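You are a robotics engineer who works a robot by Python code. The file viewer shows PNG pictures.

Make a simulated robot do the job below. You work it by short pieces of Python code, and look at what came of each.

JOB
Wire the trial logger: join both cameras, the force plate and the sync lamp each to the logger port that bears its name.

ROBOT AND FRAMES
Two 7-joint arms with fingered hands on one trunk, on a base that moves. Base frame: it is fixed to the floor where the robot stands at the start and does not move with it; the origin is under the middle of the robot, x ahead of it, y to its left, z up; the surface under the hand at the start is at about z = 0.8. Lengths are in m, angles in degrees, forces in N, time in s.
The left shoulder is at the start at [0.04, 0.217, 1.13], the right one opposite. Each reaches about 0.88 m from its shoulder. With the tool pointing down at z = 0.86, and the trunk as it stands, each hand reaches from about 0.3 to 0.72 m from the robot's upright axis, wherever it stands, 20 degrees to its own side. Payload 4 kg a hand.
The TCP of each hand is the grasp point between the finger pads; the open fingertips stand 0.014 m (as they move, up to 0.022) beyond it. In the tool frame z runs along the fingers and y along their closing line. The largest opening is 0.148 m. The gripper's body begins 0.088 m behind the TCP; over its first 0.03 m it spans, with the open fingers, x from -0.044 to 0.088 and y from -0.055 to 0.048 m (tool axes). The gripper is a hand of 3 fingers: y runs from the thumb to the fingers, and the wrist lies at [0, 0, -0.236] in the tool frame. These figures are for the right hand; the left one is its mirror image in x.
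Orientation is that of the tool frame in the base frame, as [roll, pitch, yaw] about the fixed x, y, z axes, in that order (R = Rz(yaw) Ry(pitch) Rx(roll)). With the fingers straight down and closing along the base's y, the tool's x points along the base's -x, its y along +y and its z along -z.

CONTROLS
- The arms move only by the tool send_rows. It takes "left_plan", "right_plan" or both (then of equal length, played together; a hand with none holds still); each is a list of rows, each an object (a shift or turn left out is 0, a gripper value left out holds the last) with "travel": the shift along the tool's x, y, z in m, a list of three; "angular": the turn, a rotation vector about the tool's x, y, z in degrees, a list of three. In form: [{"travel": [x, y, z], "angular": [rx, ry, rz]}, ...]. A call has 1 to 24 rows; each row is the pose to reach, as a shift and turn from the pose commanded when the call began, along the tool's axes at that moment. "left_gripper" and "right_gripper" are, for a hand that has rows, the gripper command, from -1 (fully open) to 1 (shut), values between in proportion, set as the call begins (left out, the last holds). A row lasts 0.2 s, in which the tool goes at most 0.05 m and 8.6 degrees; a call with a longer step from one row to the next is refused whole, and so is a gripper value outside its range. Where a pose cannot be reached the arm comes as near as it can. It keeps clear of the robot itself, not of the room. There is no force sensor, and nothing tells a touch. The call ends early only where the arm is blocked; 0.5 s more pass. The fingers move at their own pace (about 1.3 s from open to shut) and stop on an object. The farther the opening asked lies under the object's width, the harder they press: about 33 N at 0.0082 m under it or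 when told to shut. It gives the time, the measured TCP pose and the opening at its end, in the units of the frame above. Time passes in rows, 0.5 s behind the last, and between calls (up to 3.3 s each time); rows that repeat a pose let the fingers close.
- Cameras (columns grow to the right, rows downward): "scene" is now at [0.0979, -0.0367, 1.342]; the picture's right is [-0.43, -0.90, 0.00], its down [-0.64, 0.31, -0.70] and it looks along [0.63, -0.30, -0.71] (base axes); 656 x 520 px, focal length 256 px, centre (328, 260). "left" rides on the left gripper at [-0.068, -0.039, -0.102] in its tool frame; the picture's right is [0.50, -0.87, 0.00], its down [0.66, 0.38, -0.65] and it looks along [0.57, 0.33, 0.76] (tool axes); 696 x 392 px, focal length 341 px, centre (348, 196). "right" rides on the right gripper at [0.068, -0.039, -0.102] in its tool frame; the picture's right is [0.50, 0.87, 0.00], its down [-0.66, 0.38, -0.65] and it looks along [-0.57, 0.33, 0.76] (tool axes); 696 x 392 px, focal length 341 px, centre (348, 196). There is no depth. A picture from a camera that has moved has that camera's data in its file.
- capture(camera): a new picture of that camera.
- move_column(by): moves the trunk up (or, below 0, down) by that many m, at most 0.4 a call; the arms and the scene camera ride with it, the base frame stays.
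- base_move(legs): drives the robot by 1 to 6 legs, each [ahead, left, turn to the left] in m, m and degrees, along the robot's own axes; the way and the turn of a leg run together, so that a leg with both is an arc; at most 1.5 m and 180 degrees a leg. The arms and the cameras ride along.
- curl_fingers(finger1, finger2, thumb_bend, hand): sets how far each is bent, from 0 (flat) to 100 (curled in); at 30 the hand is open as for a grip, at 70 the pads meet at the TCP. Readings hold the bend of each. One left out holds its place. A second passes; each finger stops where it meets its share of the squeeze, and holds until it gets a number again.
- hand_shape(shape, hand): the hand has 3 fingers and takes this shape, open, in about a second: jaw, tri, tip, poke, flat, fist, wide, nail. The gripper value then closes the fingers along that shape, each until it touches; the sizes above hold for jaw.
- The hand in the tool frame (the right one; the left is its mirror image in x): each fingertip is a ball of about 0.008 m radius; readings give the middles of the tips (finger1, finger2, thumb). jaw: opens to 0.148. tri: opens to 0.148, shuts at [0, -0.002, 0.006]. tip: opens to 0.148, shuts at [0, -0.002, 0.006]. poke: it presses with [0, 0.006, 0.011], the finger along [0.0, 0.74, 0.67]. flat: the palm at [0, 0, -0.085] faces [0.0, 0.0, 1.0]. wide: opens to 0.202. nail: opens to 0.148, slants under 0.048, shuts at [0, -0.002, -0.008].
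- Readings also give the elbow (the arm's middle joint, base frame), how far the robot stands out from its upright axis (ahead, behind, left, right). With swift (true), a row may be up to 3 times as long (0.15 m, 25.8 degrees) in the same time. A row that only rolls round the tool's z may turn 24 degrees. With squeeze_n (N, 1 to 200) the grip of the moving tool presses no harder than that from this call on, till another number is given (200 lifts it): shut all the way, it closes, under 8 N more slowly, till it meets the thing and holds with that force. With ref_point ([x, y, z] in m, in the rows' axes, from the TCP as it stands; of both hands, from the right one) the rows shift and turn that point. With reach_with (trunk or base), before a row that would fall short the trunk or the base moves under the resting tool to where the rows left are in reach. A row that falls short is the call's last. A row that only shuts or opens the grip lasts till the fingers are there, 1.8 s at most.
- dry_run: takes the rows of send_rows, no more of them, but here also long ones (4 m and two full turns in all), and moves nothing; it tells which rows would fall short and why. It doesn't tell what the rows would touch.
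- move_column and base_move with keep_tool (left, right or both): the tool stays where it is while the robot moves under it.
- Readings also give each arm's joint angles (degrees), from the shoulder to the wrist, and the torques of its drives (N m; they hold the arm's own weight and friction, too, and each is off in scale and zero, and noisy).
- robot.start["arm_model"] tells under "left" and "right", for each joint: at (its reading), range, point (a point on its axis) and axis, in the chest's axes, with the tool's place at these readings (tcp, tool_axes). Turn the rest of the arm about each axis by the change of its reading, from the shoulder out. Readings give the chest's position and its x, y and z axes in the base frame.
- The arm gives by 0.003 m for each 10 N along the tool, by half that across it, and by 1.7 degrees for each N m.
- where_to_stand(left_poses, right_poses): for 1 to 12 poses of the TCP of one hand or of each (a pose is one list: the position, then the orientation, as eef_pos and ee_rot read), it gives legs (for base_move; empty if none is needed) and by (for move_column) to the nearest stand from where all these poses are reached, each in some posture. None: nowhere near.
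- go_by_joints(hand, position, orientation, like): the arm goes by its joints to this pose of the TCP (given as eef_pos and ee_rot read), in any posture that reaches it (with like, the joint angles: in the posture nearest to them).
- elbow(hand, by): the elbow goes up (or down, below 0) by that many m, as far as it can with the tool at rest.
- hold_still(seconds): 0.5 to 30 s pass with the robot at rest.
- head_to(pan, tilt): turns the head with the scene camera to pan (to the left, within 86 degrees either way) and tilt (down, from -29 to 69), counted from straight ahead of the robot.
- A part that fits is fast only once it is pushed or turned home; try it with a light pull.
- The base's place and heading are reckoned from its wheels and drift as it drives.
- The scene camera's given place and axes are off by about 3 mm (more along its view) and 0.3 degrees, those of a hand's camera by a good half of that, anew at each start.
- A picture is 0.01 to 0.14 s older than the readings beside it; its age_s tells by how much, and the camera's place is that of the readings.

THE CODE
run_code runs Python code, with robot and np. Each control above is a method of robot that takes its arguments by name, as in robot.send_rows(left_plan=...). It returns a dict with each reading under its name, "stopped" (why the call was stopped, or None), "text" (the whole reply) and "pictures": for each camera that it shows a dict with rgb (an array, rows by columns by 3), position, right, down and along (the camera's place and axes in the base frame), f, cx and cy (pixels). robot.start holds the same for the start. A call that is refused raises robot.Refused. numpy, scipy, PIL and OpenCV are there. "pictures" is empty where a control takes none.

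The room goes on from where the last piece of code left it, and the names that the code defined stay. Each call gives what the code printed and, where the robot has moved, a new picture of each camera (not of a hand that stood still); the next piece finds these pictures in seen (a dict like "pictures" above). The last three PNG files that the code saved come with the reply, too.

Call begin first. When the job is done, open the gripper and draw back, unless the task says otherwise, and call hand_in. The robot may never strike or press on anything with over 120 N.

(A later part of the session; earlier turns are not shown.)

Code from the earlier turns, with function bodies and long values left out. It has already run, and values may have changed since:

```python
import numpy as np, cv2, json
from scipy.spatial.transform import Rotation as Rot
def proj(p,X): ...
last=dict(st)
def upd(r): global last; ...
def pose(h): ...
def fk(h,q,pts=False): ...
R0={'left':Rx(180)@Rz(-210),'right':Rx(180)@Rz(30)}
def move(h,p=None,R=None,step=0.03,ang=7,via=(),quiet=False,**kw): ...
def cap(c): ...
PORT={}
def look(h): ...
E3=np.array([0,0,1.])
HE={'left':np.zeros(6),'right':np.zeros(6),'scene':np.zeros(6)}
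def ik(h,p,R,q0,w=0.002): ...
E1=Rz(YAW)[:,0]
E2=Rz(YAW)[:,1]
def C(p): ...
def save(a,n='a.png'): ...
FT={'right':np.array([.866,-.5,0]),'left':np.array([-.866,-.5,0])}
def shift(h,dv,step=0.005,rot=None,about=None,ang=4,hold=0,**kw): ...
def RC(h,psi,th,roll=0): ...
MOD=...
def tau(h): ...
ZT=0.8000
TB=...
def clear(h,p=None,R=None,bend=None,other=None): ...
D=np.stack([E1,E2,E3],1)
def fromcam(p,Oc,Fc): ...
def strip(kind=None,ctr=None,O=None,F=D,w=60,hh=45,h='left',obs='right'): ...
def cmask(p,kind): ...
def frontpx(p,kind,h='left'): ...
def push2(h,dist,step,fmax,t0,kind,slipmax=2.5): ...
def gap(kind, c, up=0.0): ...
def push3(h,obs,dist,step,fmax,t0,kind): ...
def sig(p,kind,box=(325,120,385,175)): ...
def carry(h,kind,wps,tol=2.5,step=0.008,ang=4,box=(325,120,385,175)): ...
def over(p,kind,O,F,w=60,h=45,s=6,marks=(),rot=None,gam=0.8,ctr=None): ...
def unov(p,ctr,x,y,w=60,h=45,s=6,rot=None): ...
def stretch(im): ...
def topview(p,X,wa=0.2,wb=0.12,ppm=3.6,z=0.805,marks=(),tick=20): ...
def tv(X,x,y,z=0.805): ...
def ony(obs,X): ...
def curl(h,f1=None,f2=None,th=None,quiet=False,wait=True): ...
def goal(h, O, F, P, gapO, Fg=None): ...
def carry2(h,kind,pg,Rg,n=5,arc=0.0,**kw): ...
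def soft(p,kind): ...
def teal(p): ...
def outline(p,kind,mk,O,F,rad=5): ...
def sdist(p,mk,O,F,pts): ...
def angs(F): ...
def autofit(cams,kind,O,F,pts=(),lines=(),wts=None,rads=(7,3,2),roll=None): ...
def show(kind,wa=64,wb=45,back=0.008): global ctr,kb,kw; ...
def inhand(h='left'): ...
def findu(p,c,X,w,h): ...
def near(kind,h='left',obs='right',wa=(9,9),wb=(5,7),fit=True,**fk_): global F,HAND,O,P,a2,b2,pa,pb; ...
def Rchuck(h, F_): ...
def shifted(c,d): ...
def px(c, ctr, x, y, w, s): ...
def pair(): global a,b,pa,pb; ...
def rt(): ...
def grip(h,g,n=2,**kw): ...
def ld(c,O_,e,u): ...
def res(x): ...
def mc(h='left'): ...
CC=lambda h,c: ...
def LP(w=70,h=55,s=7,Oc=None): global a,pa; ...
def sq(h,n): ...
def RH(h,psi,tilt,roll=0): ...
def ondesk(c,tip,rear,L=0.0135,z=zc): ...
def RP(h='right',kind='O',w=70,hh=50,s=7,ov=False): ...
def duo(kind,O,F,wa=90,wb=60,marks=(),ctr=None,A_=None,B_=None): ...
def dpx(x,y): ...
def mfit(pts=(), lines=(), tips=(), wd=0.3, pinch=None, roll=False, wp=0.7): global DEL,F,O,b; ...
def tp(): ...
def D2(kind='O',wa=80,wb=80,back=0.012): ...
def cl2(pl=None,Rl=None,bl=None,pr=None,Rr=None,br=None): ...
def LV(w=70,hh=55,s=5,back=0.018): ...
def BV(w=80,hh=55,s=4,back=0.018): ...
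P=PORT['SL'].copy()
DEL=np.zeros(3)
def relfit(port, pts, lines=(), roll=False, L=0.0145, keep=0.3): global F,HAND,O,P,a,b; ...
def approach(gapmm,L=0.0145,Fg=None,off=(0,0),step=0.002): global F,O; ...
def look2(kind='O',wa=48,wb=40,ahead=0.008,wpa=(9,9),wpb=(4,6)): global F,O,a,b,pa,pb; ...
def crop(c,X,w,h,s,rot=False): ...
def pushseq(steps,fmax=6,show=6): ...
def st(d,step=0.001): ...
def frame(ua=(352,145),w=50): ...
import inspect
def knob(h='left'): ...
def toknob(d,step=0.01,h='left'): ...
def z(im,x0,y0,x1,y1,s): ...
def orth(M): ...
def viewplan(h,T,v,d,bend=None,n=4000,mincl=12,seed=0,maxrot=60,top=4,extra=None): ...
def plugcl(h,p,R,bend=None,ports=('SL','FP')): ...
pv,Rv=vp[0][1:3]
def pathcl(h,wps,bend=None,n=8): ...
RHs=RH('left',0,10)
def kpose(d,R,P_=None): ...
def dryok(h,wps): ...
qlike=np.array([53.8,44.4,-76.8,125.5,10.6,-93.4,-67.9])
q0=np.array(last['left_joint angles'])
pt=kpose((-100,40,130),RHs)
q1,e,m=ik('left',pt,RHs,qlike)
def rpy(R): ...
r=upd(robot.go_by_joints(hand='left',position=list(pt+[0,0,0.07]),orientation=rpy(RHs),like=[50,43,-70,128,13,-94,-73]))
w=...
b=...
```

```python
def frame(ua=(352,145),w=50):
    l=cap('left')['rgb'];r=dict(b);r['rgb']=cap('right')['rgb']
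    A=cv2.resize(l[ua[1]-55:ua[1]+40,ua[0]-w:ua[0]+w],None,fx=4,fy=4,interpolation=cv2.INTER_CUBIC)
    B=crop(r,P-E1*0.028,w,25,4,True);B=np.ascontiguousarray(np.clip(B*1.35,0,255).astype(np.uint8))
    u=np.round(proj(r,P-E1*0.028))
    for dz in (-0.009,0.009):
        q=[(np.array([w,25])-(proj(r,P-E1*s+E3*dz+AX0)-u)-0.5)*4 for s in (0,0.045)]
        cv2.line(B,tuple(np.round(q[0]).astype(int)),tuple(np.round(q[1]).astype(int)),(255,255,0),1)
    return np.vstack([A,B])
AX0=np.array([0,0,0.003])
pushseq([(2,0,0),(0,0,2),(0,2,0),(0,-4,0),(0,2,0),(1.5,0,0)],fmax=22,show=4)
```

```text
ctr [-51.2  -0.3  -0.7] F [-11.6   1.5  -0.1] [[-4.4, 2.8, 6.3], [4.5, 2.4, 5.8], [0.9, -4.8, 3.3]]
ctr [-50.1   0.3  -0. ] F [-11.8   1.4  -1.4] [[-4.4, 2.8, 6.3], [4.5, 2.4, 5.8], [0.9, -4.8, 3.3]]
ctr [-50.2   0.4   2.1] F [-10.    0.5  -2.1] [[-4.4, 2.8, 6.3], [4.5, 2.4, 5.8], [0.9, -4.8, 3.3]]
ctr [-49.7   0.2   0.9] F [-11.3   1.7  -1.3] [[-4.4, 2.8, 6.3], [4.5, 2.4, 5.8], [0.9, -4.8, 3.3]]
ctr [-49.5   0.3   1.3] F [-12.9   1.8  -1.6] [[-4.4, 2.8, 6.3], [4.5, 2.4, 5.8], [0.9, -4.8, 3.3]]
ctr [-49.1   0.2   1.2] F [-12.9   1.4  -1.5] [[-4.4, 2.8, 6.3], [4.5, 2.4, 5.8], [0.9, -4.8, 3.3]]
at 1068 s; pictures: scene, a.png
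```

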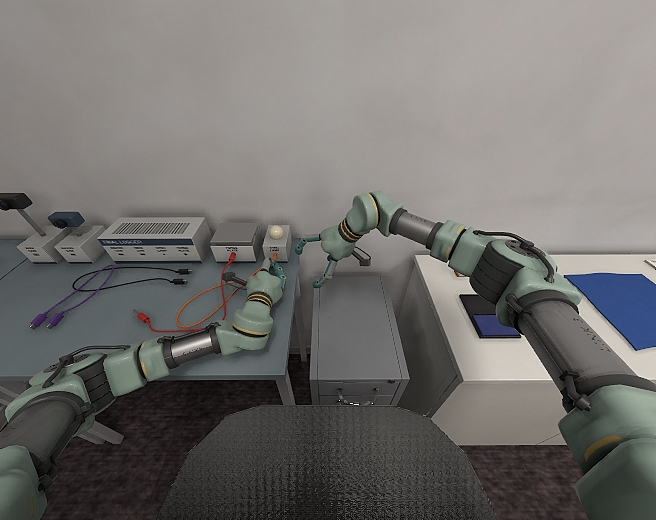

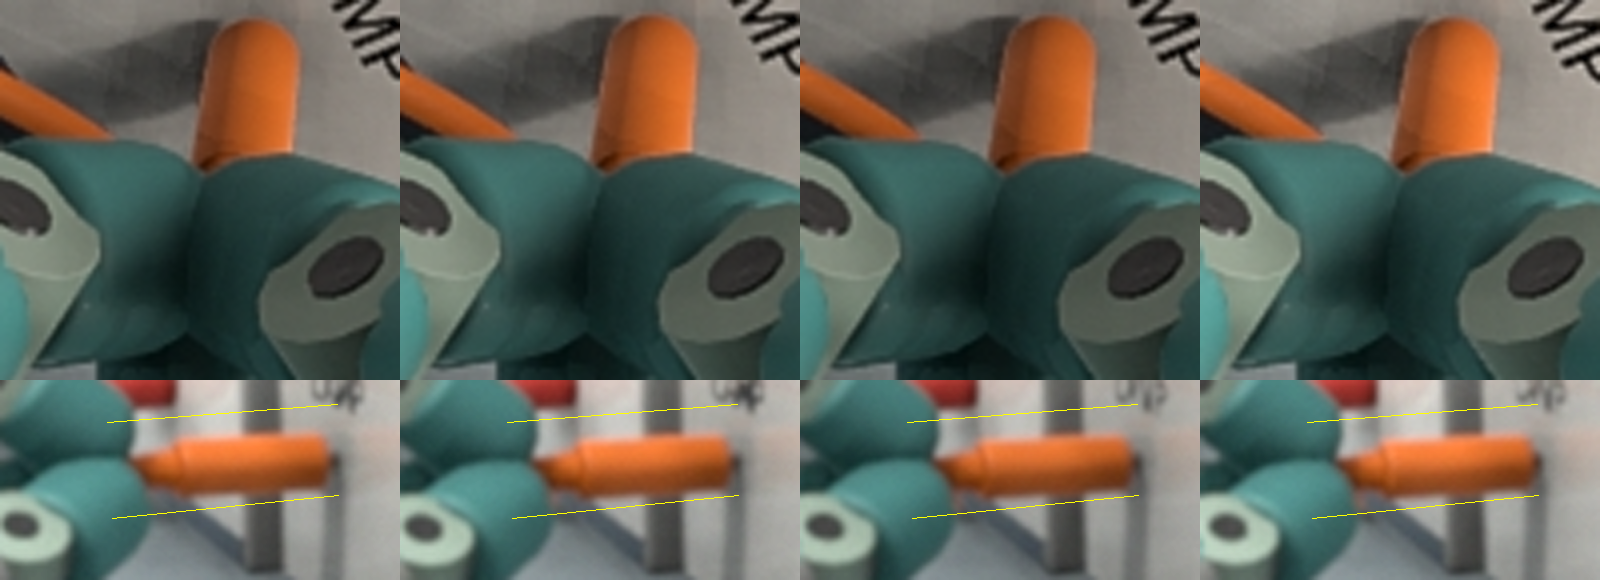

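```python
pushseq([(0,0,-2),(0.5,0,-2),(1,0,-1),(1.5,0,0)],fmax=22,show=4)
```

```text
ctr [-48.3   0.2   1.5] F [-12.    1.1  -0.5] [[-4.4, 2.8, 6.3], [4.5, 2.4, 5.8], [0.9, -4.8, 3.3]]
ctr [-47.5   0.5  -0.4] F [-9.1  1.  -0.4] [[-4.4, 2.8, 6.3], [4.5, 2.4, 5.8], [0.9, -4.8, 3.3]]
ctr [-45.8   1.   -3.6] F [-12.1   1.4   0.9] [[-4.4, 2.8, 6.3], [4.5, 2.4, 5.8], [0.9, -4.8, 3.3]]
ctr [-45.7   0.8  -3.7] F [-14.4   1.6   1.4] [[-4.4, 2.8, 6.3], [4.5, 2.4, 5.8], [0.9, -4.8, 3.3]]
at 1070 s; pictures: scene, left, a.png
```

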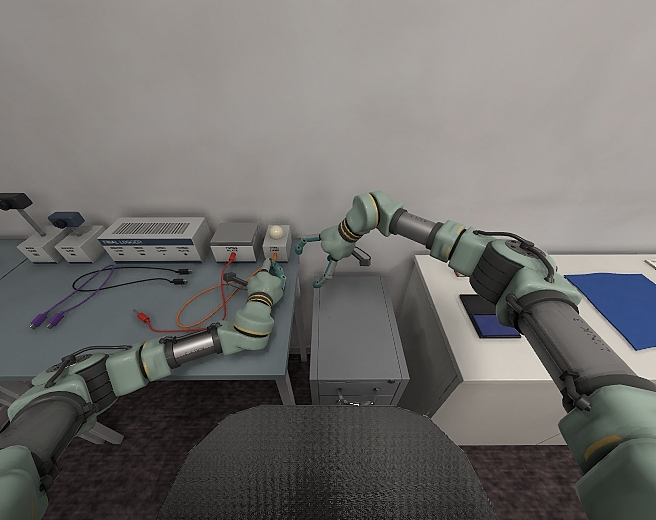

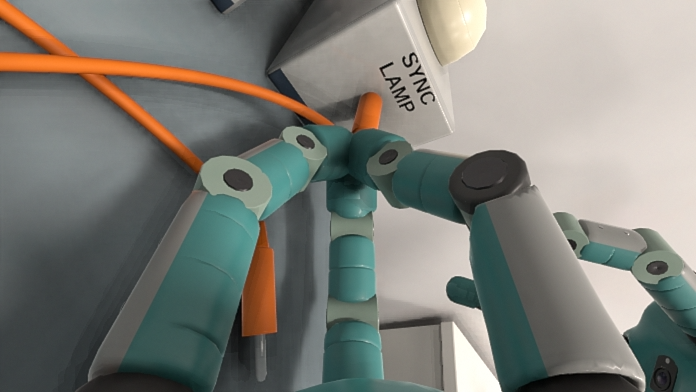

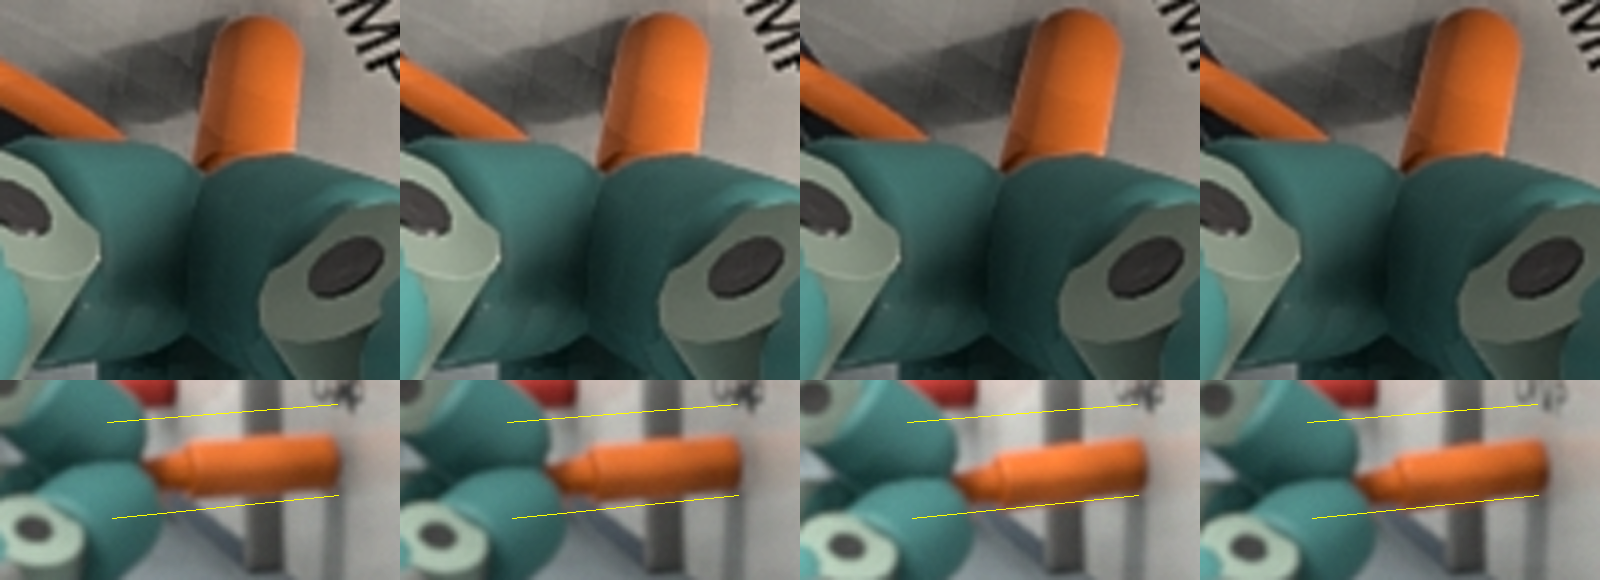

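```python
pushseq([(0,0,2.5),(1.5,0,0),(-6,0,0),(-10,0,0)],fmax=25,show=4)
```

```text
ctr [-47.2  -0.7  -2.3] F [-13.    0.9   0.3] [[-4.4, 2.8, 6.3], [4.5, 2.4, 5.8], [0.9, -4.8, 3.3]]
ctr [-47.1  -0.6  -1.8] F [-14.9   1.5  -0.1] [[-4.4, 2.8, 6.3], [4.5, 2.4, 5.8], [0.9, -4.8, 3.3]]
ctr [-46.8   1.1  -1.8] F [-6.5  0.9 -0.9] [[-4.4, 2.8, 6.3], [4.5, 2.4, 5.8], [0.9, -4.8, 3.3]]
ctr [-57.1  -1.    1.6] F [-1.  -0.7  0.4] [[-4.4, 2.8, 6.3], [4.5, 2.4, 5.8], [0.9, -4.8, 3.3]]
at 1075 s; pictures: scene, left, a.png
```

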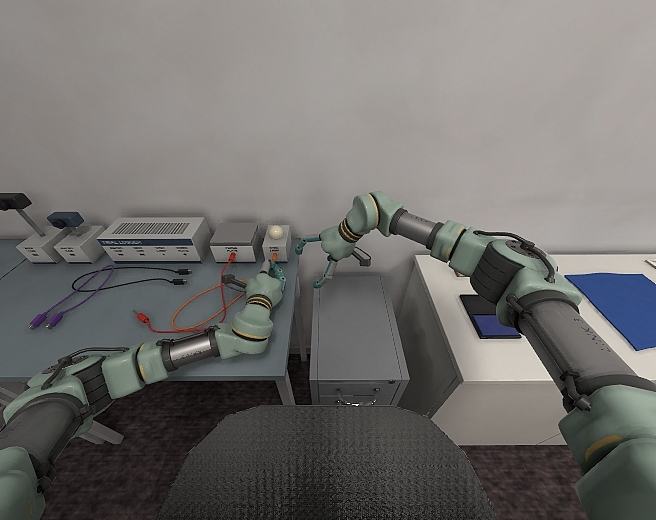

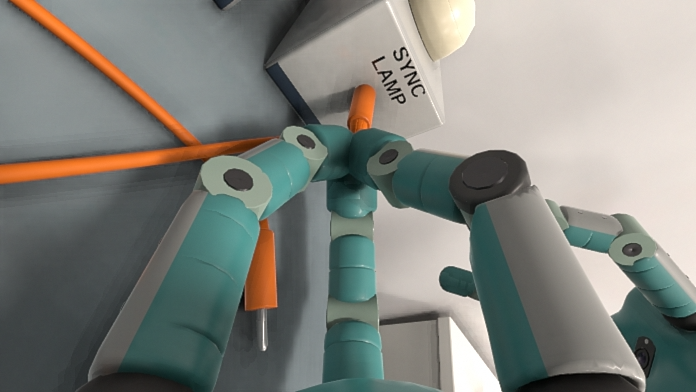

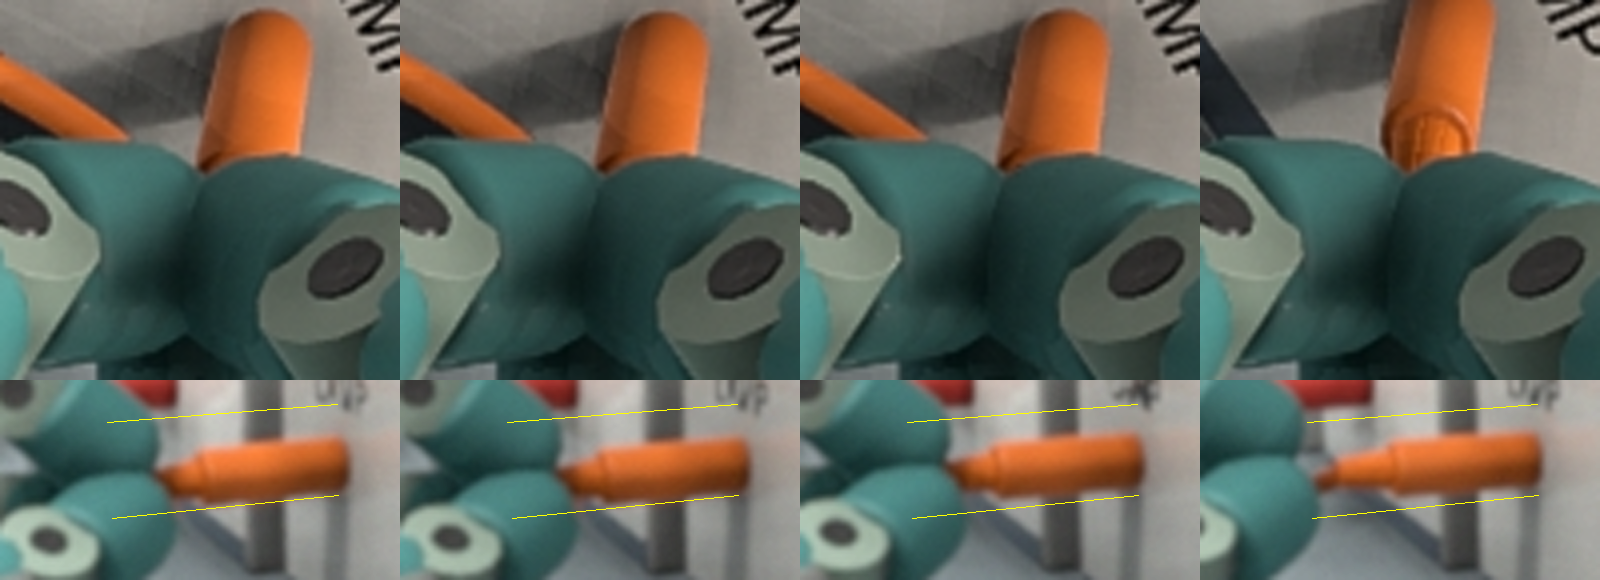

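```python
shift('left',D@np.array([-0.012,0,0.004]),step=0.004);shift('left',D@np.array([-0.015,0.0,0.03]),step=0.008);shift('left',D@np.array([-0.02,0.04,0.05]),step=0.015)
shift('right',-E2*0.05+E3*0.03,step=0.015)
w=[(pv+np.array([-0.03,0.02,0.08]),Rv),(pv,Rv)]
print(pathcl('left',w))
if dryok('left',w):
    move('left',pv,Rv,via=w[:1],step=0.02)
    pa=look('left');a=C(pa);print((np.array(a['position'])-P)@D*1e3)
    save(crop(a,P-E1*0.015,70,60,7),'b.png')
```

```text
{'desk': 65, 'FP': 102, 'other': 46, 'SL': 16, 'bulb': 53}
left at [ 0.6258 -0.6383  0.886 ] err mm [0.7 0.2 1.1] deg [-0.3  0.1  0.3] q [50.5, 24.7, -30.8, 82.1, 93.9, -83.6, -171.6]
[ -5.6555  39.7638 125.8501]
at 1084 s; pictures: scene, right, left, b.png
```

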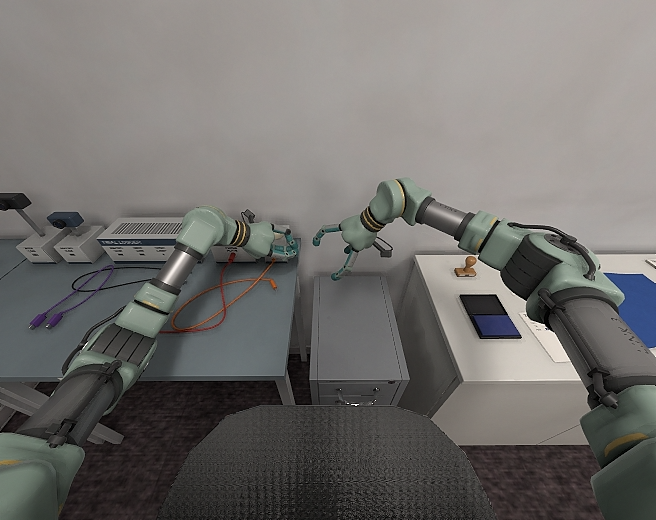

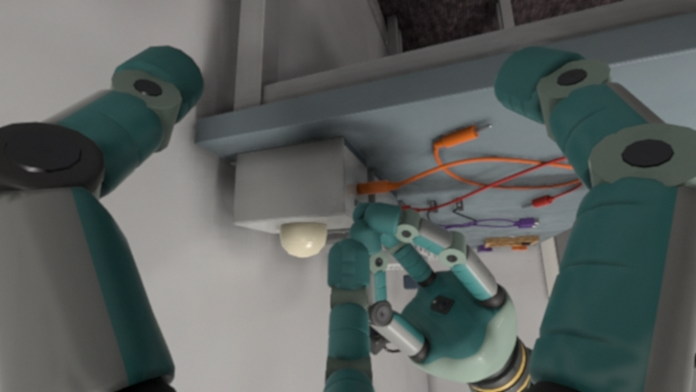

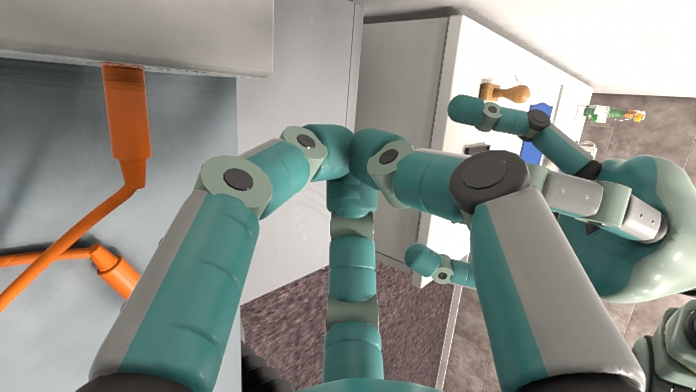

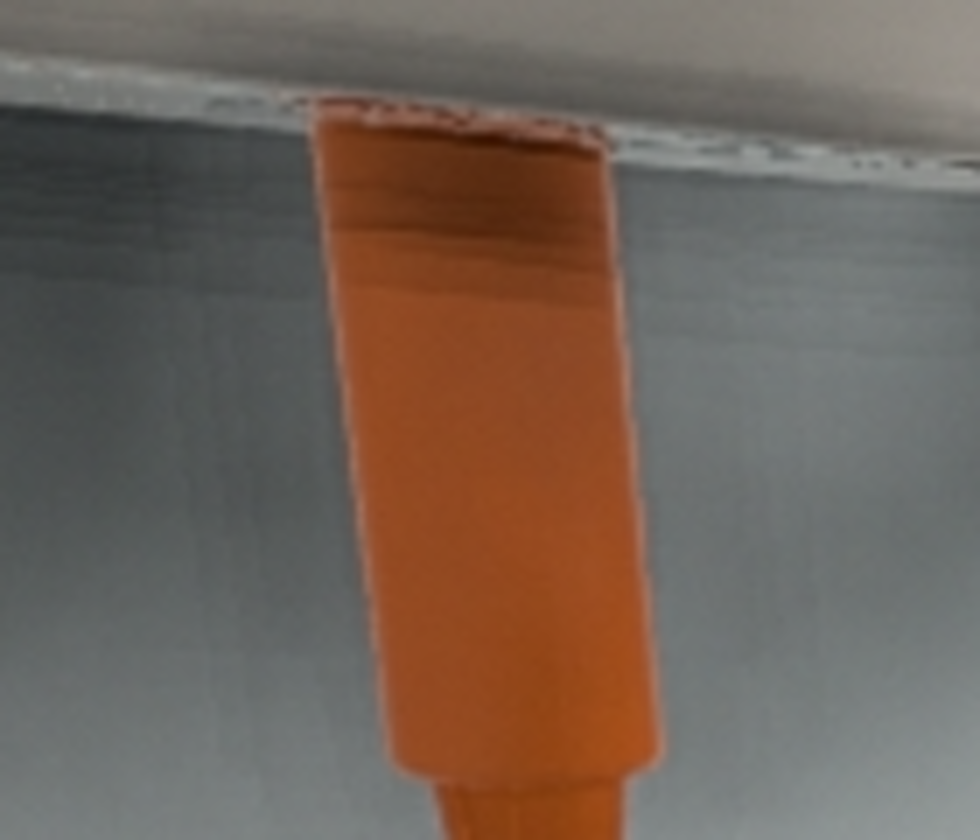

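```python
shift('left',np.array([-0.03,0.02,0.08]),step=0.02)
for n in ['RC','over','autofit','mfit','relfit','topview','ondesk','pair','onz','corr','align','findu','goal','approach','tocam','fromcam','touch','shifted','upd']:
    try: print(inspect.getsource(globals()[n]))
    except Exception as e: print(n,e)
print(MOD,R0,FT,TB,HE,DEL,ZT)
```

```text
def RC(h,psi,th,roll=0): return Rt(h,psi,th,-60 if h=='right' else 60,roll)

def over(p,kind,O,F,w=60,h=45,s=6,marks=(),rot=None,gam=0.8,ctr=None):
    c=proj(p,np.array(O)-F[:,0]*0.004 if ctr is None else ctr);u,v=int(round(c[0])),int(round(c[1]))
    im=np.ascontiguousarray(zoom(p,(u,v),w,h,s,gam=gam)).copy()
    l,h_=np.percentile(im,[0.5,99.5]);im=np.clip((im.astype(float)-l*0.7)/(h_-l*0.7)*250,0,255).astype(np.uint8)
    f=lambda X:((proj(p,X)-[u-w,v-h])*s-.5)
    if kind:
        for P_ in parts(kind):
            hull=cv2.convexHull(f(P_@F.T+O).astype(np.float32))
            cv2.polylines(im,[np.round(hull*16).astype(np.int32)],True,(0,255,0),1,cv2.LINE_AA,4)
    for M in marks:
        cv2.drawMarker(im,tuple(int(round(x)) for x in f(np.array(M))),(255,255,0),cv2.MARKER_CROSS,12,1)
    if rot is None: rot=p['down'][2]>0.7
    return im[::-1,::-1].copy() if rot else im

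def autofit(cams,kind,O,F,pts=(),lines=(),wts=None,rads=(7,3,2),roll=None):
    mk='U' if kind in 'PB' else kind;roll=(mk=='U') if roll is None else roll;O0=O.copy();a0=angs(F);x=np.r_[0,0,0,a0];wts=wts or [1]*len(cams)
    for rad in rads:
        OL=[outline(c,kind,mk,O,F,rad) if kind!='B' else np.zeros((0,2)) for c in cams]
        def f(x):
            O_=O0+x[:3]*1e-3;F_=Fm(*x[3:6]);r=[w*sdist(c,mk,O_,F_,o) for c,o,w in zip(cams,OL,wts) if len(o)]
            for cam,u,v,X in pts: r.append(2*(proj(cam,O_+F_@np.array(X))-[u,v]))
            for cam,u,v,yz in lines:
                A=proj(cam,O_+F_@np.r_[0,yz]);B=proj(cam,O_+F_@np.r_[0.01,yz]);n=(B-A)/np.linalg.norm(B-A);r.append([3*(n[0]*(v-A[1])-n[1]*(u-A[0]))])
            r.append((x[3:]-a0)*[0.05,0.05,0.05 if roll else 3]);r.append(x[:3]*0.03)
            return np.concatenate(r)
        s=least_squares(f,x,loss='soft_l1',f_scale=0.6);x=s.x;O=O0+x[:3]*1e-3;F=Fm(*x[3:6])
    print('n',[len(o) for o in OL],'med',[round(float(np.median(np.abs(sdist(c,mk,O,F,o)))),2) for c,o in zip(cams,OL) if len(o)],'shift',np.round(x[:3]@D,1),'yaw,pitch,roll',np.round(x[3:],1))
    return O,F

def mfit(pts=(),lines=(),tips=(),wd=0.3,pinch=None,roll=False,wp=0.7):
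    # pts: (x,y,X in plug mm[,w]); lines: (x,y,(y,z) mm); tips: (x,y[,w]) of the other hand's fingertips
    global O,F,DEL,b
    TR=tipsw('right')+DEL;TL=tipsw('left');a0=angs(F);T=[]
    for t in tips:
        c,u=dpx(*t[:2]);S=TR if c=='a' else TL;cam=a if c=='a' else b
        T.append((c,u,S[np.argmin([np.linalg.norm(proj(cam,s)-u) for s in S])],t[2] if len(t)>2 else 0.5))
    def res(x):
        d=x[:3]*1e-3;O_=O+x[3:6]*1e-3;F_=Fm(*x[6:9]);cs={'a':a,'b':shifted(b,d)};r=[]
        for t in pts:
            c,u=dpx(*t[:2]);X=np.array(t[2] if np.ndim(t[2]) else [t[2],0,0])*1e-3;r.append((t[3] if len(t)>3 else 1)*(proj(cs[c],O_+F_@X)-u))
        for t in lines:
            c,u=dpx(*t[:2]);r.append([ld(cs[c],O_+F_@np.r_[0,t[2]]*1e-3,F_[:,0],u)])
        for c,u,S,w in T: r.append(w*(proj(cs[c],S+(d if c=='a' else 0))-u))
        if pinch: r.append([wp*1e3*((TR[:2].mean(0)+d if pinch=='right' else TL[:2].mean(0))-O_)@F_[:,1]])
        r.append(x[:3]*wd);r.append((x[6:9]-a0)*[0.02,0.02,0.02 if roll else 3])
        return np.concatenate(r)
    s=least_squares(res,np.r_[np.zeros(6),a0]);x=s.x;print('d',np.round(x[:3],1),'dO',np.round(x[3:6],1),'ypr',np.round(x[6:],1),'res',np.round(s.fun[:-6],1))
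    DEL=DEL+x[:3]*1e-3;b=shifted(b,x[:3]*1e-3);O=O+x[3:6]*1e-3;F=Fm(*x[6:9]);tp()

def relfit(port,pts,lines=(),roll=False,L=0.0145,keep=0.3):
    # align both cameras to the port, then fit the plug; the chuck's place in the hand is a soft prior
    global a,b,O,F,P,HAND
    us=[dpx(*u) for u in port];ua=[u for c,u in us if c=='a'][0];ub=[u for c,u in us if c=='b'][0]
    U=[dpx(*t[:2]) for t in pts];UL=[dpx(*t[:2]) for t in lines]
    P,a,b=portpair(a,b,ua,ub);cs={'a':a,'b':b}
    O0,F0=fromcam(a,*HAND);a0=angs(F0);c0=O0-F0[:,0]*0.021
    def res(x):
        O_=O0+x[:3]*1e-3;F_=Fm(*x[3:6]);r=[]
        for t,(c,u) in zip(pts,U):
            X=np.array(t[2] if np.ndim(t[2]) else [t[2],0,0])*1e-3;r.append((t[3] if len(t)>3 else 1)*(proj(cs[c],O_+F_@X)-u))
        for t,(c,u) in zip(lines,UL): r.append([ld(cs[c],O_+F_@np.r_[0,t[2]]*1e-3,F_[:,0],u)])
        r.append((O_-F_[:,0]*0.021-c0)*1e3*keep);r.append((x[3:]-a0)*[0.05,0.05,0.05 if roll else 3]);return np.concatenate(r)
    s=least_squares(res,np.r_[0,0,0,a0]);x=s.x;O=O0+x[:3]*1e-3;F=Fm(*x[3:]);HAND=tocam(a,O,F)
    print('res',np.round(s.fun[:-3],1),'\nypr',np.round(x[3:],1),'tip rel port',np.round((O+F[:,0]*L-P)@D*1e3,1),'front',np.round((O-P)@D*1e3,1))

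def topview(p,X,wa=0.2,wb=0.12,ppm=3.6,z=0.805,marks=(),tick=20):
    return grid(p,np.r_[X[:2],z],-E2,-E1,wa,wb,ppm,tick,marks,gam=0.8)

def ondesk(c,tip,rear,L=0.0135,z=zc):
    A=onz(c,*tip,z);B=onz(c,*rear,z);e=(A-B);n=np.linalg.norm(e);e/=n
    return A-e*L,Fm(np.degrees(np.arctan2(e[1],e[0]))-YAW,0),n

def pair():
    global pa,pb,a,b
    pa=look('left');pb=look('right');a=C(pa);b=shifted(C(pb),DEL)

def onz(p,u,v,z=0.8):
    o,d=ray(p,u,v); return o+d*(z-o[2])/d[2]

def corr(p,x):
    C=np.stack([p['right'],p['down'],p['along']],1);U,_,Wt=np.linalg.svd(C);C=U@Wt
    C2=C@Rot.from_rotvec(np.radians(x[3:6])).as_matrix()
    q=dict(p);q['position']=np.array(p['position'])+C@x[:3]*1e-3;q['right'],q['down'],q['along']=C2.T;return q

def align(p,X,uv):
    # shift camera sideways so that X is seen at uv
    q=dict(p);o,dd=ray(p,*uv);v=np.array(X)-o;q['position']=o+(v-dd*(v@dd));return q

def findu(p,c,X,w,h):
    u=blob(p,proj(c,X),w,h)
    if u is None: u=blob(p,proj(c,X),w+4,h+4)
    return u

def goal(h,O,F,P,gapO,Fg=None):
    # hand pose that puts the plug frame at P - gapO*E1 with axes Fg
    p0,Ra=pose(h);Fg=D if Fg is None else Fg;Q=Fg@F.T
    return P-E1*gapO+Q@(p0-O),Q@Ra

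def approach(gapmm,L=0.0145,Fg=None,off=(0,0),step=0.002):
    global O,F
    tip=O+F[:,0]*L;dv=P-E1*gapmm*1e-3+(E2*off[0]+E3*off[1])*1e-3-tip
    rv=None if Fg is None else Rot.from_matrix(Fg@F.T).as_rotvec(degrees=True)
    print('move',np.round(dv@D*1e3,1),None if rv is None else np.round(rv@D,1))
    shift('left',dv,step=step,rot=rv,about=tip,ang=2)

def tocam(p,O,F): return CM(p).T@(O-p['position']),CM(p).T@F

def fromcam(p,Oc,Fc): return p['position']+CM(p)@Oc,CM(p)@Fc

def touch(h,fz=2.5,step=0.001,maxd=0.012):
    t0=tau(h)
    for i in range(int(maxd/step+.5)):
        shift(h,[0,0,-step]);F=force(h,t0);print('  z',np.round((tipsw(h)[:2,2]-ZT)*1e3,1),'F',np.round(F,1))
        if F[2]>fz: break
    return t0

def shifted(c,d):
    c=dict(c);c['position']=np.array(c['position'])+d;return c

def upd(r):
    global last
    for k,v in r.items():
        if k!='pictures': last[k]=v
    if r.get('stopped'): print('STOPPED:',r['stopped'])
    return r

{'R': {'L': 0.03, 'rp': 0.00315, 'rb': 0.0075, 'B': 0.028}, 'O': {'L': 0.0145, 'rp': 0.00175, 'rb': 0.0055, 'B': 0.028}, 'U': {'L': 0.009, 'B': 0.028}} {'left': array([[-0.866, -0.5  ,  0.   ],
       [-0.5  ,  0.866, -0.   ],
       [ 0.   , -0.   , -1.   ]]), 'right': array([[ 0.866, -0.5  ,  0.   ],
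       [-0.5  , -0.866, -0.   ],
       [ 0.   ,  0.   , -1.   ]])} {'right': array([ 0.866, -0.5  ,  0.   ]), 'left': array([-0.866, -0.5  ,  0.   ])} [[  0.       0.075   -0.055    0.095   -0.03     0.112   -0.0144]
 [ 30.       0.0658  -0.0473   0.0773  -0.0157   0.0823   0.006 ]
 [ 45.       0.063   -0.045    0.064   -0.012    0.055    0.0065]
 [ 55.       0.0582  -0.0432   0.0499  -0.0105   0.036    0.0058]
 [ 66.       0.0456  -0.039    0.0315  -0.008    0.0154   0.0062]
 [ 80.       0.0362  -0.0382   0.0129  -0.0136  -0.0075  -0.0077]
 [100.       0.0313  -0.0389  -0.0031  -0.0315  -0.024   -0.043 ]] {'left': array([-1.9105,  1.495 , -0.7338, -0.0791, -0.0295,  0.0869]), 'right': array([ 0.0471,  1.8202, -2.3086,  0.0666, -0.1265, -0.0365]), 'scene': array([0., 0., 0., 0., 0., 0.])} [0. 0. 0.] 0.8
at 1085 s; pictures: scene, left
```

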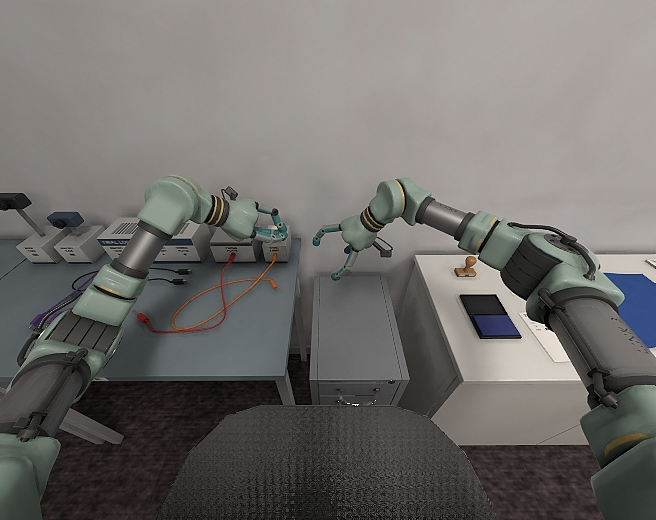

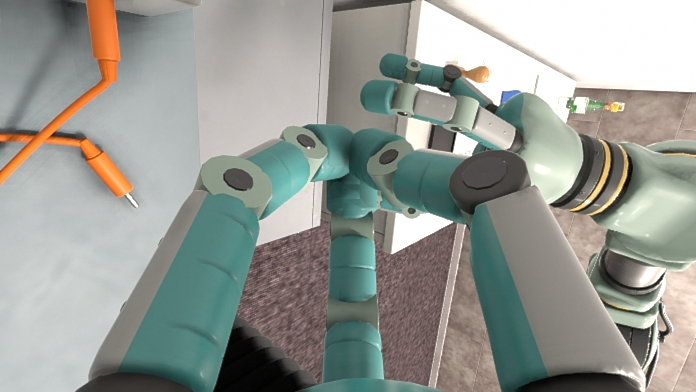

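```python
def bxy(): x,y,_=last['robot x, y, heading'];return np.array([x,y,0])
def relb(a_,l_,z_): return bxy()+E1*a_+E2*l_+E3*z_
def safe(h,p,R,via=(),step=0.03,mincl=10,**kw):
    w=list(via)+[(p,R)];c=pathcl(h,w)
    if min(c.values())<mincl: print('NOT CLEAR',c);return False
    if not dryok(h,w): return False
    move(h,p,R,via=via,step=step,**kw);return True
safe('left',relb(0.52,0.25,1.0),RC('left',-30,40),via=[(relb(0.58,0.15,1.0),RC('left',-50,50))])
safe('right',relb(0.52,-0.25,1.0),RC('right',30,40),via=[(pose('right')[0]+[0,-0.03,0.1],pose('right')[1])])
print(last['left_elbow'],last['right_elbow'],last['stands out'])
```

```text
left at [ 0.4952 -0.4674  1.0009] err mm [-1.8  0.4  0.9] deg [-0.   0.1 -0.1] q [58.8, 58.4, -35.5, 124.1, 105.2, -102.5, -123.7]
right at [ 0.4502 -0.9659  1.0004] err mm [-2.2 -0.1  0.4] deg [-0.4 -0.2 -0.2] q [100.5, 66.2, -91.3, 124.3, -122.2, 70.0, 13.7]
[0.2363, -0.1798, 1.0416] [0.1173, -1.2325, 1.1592] [0.578, 0.276, 0.598, 0.605]
at 1092 s; pictures: scene, right, left
```

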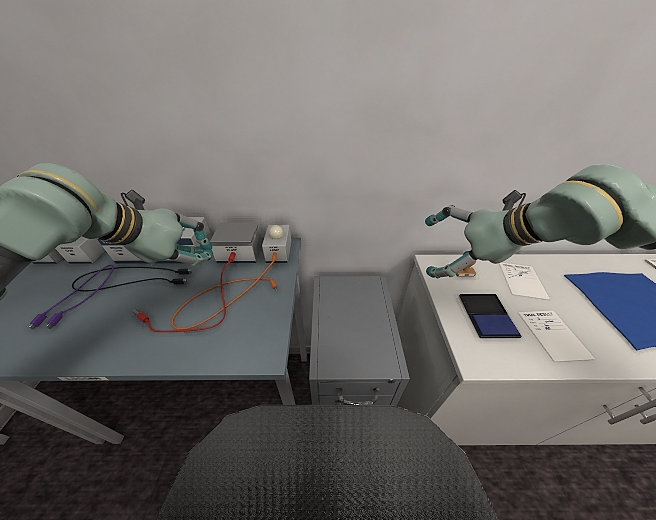

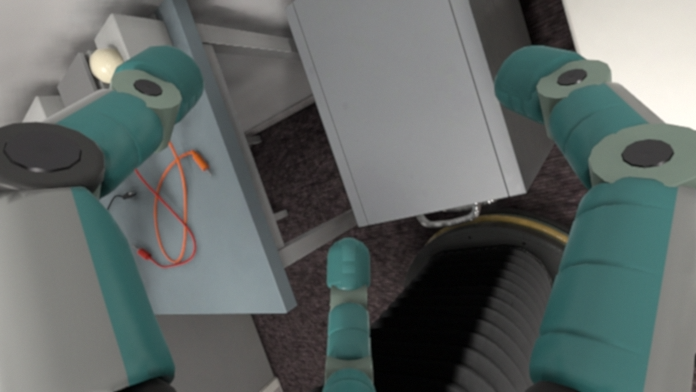

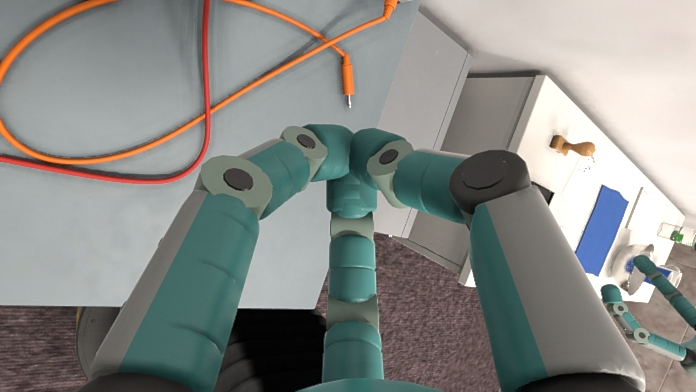

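```python
curl('left',50,50,50);curl('right',50,50,50)
r=upd(robot.base_move(legs=[[0,0.40,0.2]]));print(r['robot x, y, heading'],r['stopped'])
upd(robot.hold_still(seconds=0.5));s=cap('scene')
save(topview(s,np.array([0.58,-0.22]),wa=0.42,wb=0.2,ppm=1.9,tick=50),'b.png')
```

```text
bend [50.0, 50.0, 50.0] tips [[-38.7, 21.8, 5.5], [38.5, 22.6, 5.8], [0.2, -45.3, 6.1]]
bend [50.0, 50.0, 50.0] tips [[39.3, 23.3, 5.8], [-39.8, 22.0, 6.2], [-0.2, -45.3, 5.9]]
[-0.0034, -0.2716, -5.8] None
at 1100 s; pictures: scene, right, left, b.png
```

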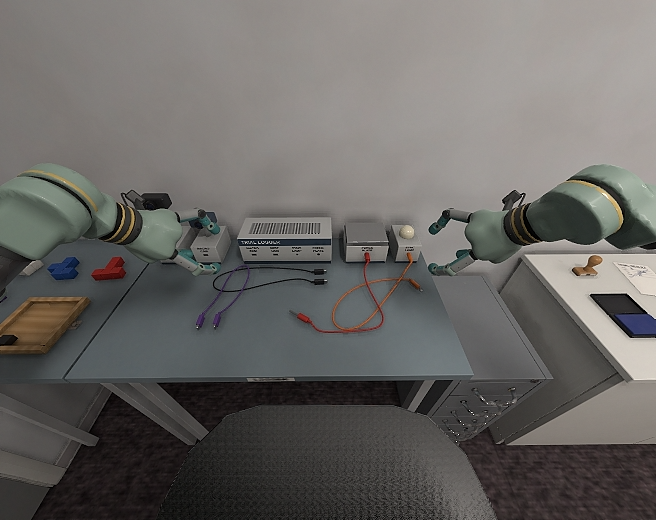

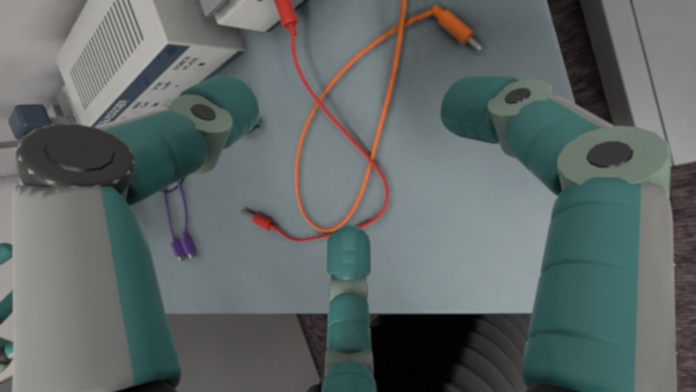

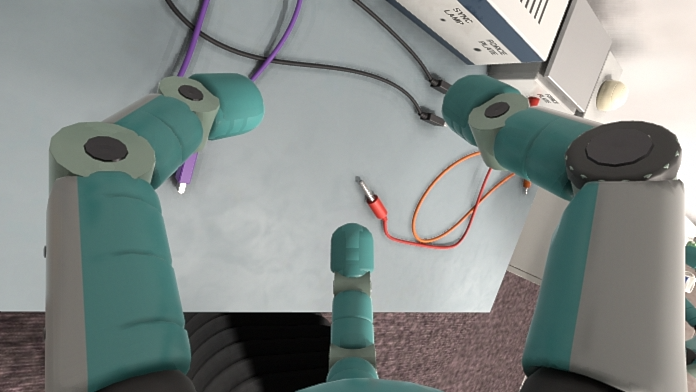

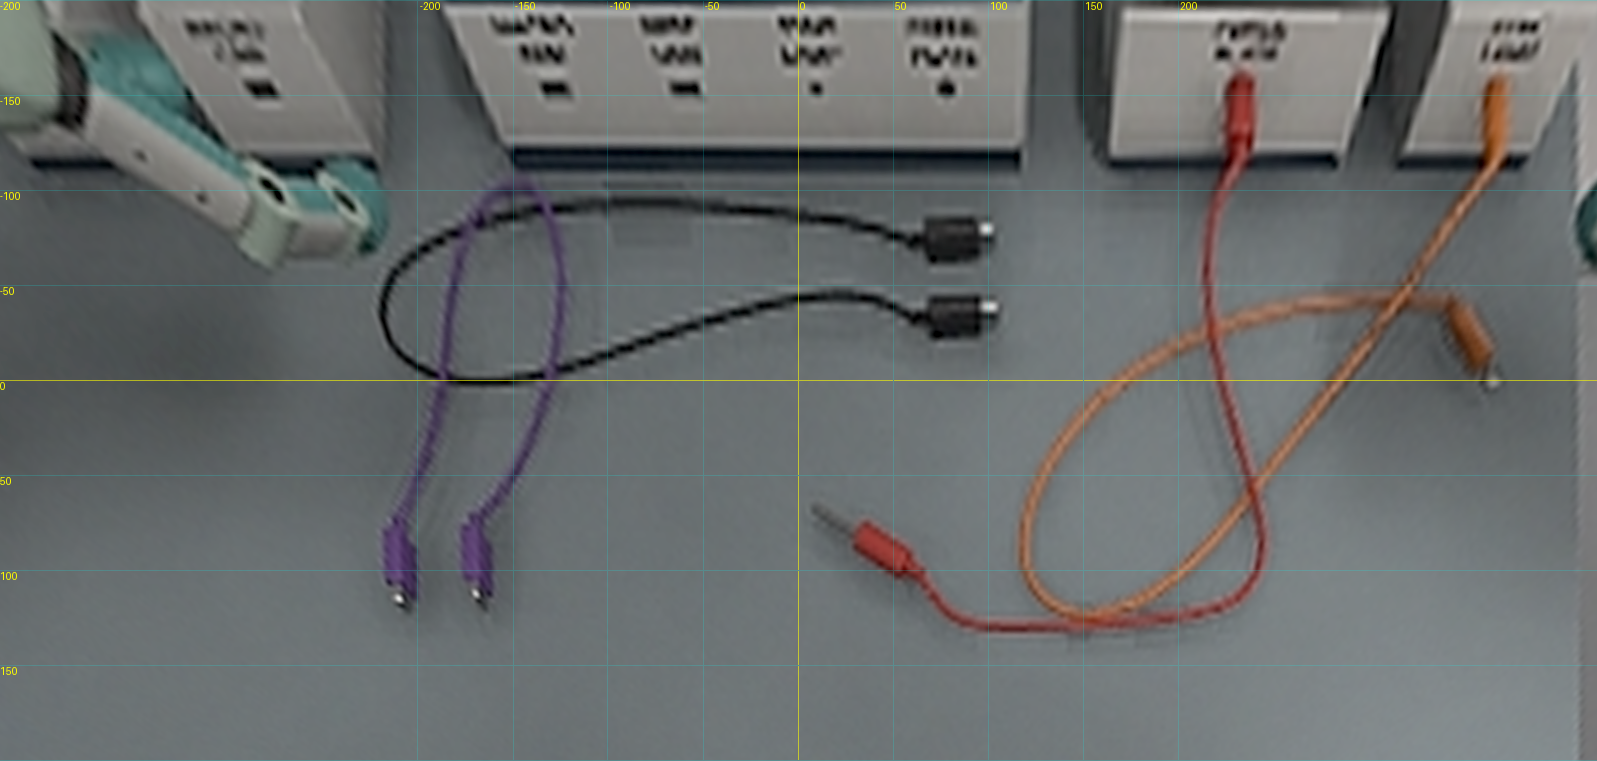

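```python
def tv(x,y,X=np.array([0.58,-0.22]),z=0.809): return np.r_[X,z]-E2*x*1e-3-E1*y*1e-3
P2t=tv(-167,112);P1t=tv(-208,114);print(P1t,P2t)
vp=viewplan('left',P2t,-E1+0.75*E3,0.12,bend=(45,45,45),maxrot=80,n=3000,top=3,mincl=22)
vq=viewplan('left',PORT['L2'],-E1+0.3*E3,0.135,bend=(45,45,45),maxrot=80,n=3000,top=3,mincl=15)
```

```text
[ 0.4849 -0.0027  0.809 ] [ 0.4833 -0.0437  0.809 ]
at 1100 s; pictures: none, as the robot has not moved
```

```python
for bd in ((71,71,71),(35,35,35)):
  for d in (0.13,0.16):
    print(bd,d,'plug');vp=viewplan('left',P2t,-E1+0.6*E3,d,bend=bd,maxrot=110,n=2500,top=2,mincl=18)
    print(bd,d,'port');vq=viewplan('left',PORT['L2'],-E1+0.3*E3,d,bend=bd,maxrot=110,n=2500,top=2,mincl=15)
```

```text
(71, 71, 71) 0.13 plug
89 [ 0.493 -0.075  0.861] [220.  50.] {'desk': 21, 'L1': 195, 'other': 358}
99 [ 0.498 -0.062  0.871] [194.  52.] {'desk': 31, 'L1': 191, 'other': 350}
(71, 71, 71) 0.13 port
(71, 71, 71) 0.16 plug
68 [ 0.456 -0.089  0.857] [222.  67.] {'desk': 20, 'L1': 232, 'other': 393}
86 [ 0.463 -0.078  0.862] [279.  42.] {'desk': 30, 'L1': 225, 'other': 370}
(71, 71, 71) 0.16 port
68 [ 0.651 -0.229  0.853] [313.  42.] {'desk': 16, 'L1': 26, 'other': 218}
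85 [ 0.66  -0.219  0.876] [299.  60.] {'desk': 34, 'L1': 16, 'other': 192}
(35, 35, 35) 0.13 plug
(35, 35, 35) 0.13 port
(35, 35, 35) 0.16 plug
(35, 35, 35) 0.16 port
118 [ 0.669 -0.184  0.899] [255.  72.] {'desk': 19, 'L1': 26, 'other': 204}
127 [ 0.67  -0.172  0.892] [263.  92.] {'desk': 18, 'L1': 27, 'other': 222}
at 1100 s; pictures: none, as the robot has not moved
```

```python
curl('left',70,70,70)
vp=viewplan('left',P2t+E2*0.02,-E1+0.65*E3,0.15,bend=(70,70,70),maxrot=110,n=3000,top=4,mincl=20)
for v_ in vp:
    pv,Rv=v_[1:3]
    if safe('left',pv,Rv,via=[(pv+[0,0,0.08],Rv)],step=0.025): break
print(last['left_elbow'])
pa=look('left');a=C(pa);save(crop(a,P2t+E2*0.02+E1*0.01,90,42,8),'b.png')
```

```text
bend [69.0, 69.0, 70.0] tips [[-7.7, 5.0, 5.7], [8.1, 5.7, 6.6], [0.2, -8.8, 6.5]]
88 [ 0.481 -0.045  0.861] [242.  92.] {'desk': 25, 'L1': 209, 'other': 367}
89 [ 0.481 -0.054  0.876] [205.  45.] {'desk': 35, 'L1': 208, 'other': 381}
90 [ 0.474 -0.059  0.853] [311.  41.] {'desk': 24, 'L1': 214, 'other': 383}
91 [ 0.483 -0.049  0.895] [116.  71.] {'desk': 45, 'L1': 206, 'other': 379}
left hand would fall short: row 1, 2 (row 1: joint 4 at its end (1 is at the shoulder); short by 0.051 m and 52.0 degrees; another posture of the arm reaches the last pose; with reach_with the robot looks for a place from which the rows are in reach)
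left fingertips at the last pose, as now bent (base frame): [[0.481, -0.041, 0.849], [0.489, -0.051, 0.857], [0.486, -0.038, 0.863]]
left hand would fall short: row 1, 2 (row 1: joint 4 at its end (1 is at the shoulder); short by 0.044 m and 53.0 degrees; another posture of the arm reaches the last pose; with reach_with the robot looks for a place from which the rows are in reach)
left fingertips at the last pose, as now bent (base frame): [[0.482, -0.051, 0.864], [0.489, -0.061, 0.874], [0.486, -0.047, 0.878]]
left hand would fall short: row 1, 2 (row 1: joint 4 at its end (1 is at the shoulder); short by 0.049 m and 47.0 degrees; another posture of the arm reaches the last pose; with reach_with the robot looks for a place from which the rows are in reach)
left fingertips at the last pose, as now bent (base frame): [[0.473, -0.057, 0.84], [0.482, -0.066, 0.85], [0.479, -0.051, 0.852]]
left hand would fall short: row 1, 2 (row 1: joint 4 at its end (1 is at the shoulder); short by 0.04 m and 58.0 degrees; another posture of the arm reaches the last pose; with reach_with the robot looks for a place from which the rows are in reach)
left fingertips at the last pose, as now bent (base frame): [[0.487, -0.044, 0.884], [0.492, -0.056, 0.894], [0.487, -0.042, 0.899]]
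[0.2738, 0.22, 1.0412]
at 1104 s; pictures: scene, left, b.png
```

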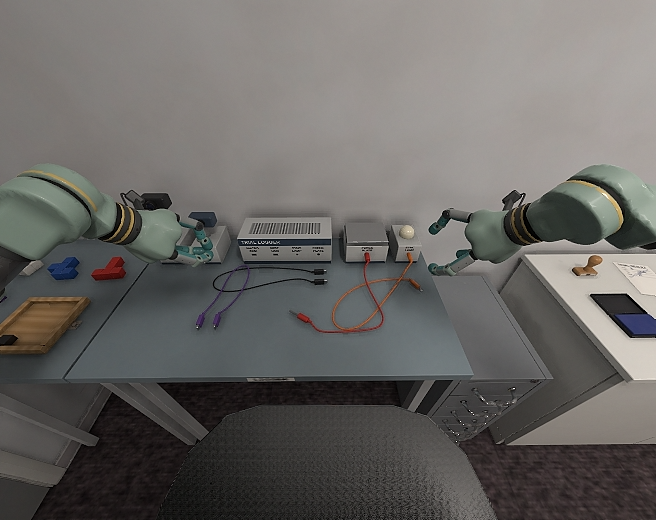

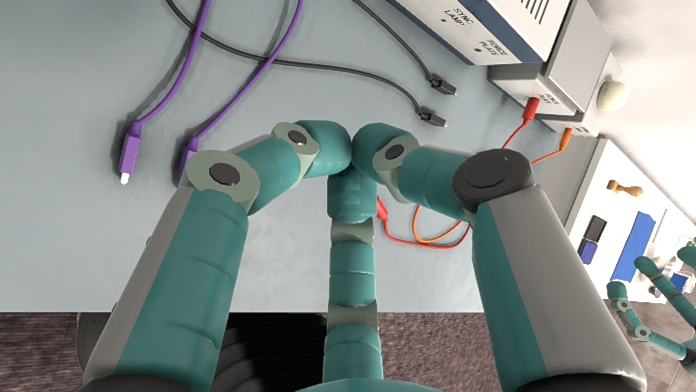

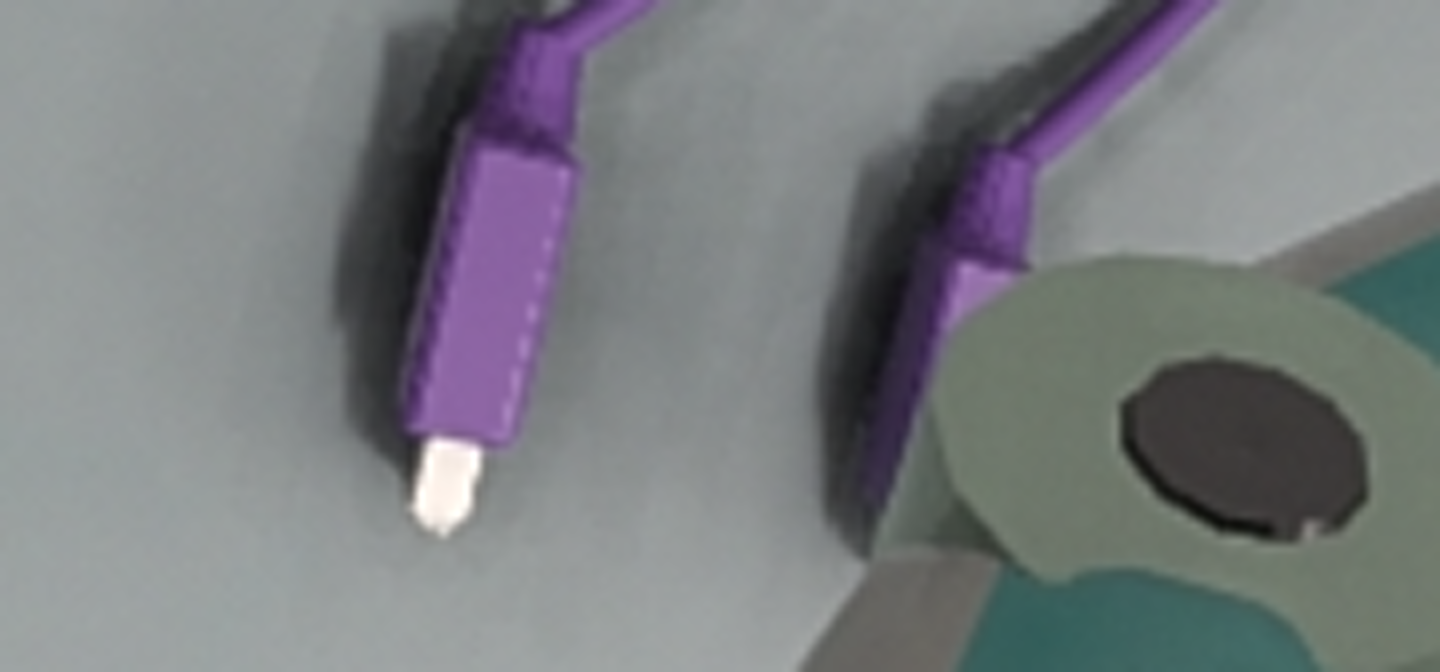

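```python
r=upd(robot.base_move(legs=[[0,0.23,0.5]]));print(r['robot x, y, heading'],r['stopped'])
Pp=P1t+E1*0.014
for psi,th in ((0,48),(0,35),(0,20)):
    R_=RC('right',psi,th);print(psi,th,dryok('right',[(Pp+[0,-0.05,0.12],RC('right',psi+15,th)),(Pp+[0,0,0.04],R_),(Pp,R_)]))
```

```text
[0.0169, -0.0396, -5.4] None
0 48 True
0 35 True
0 20 True
at 1106 s; pictures: scene, right, left
```

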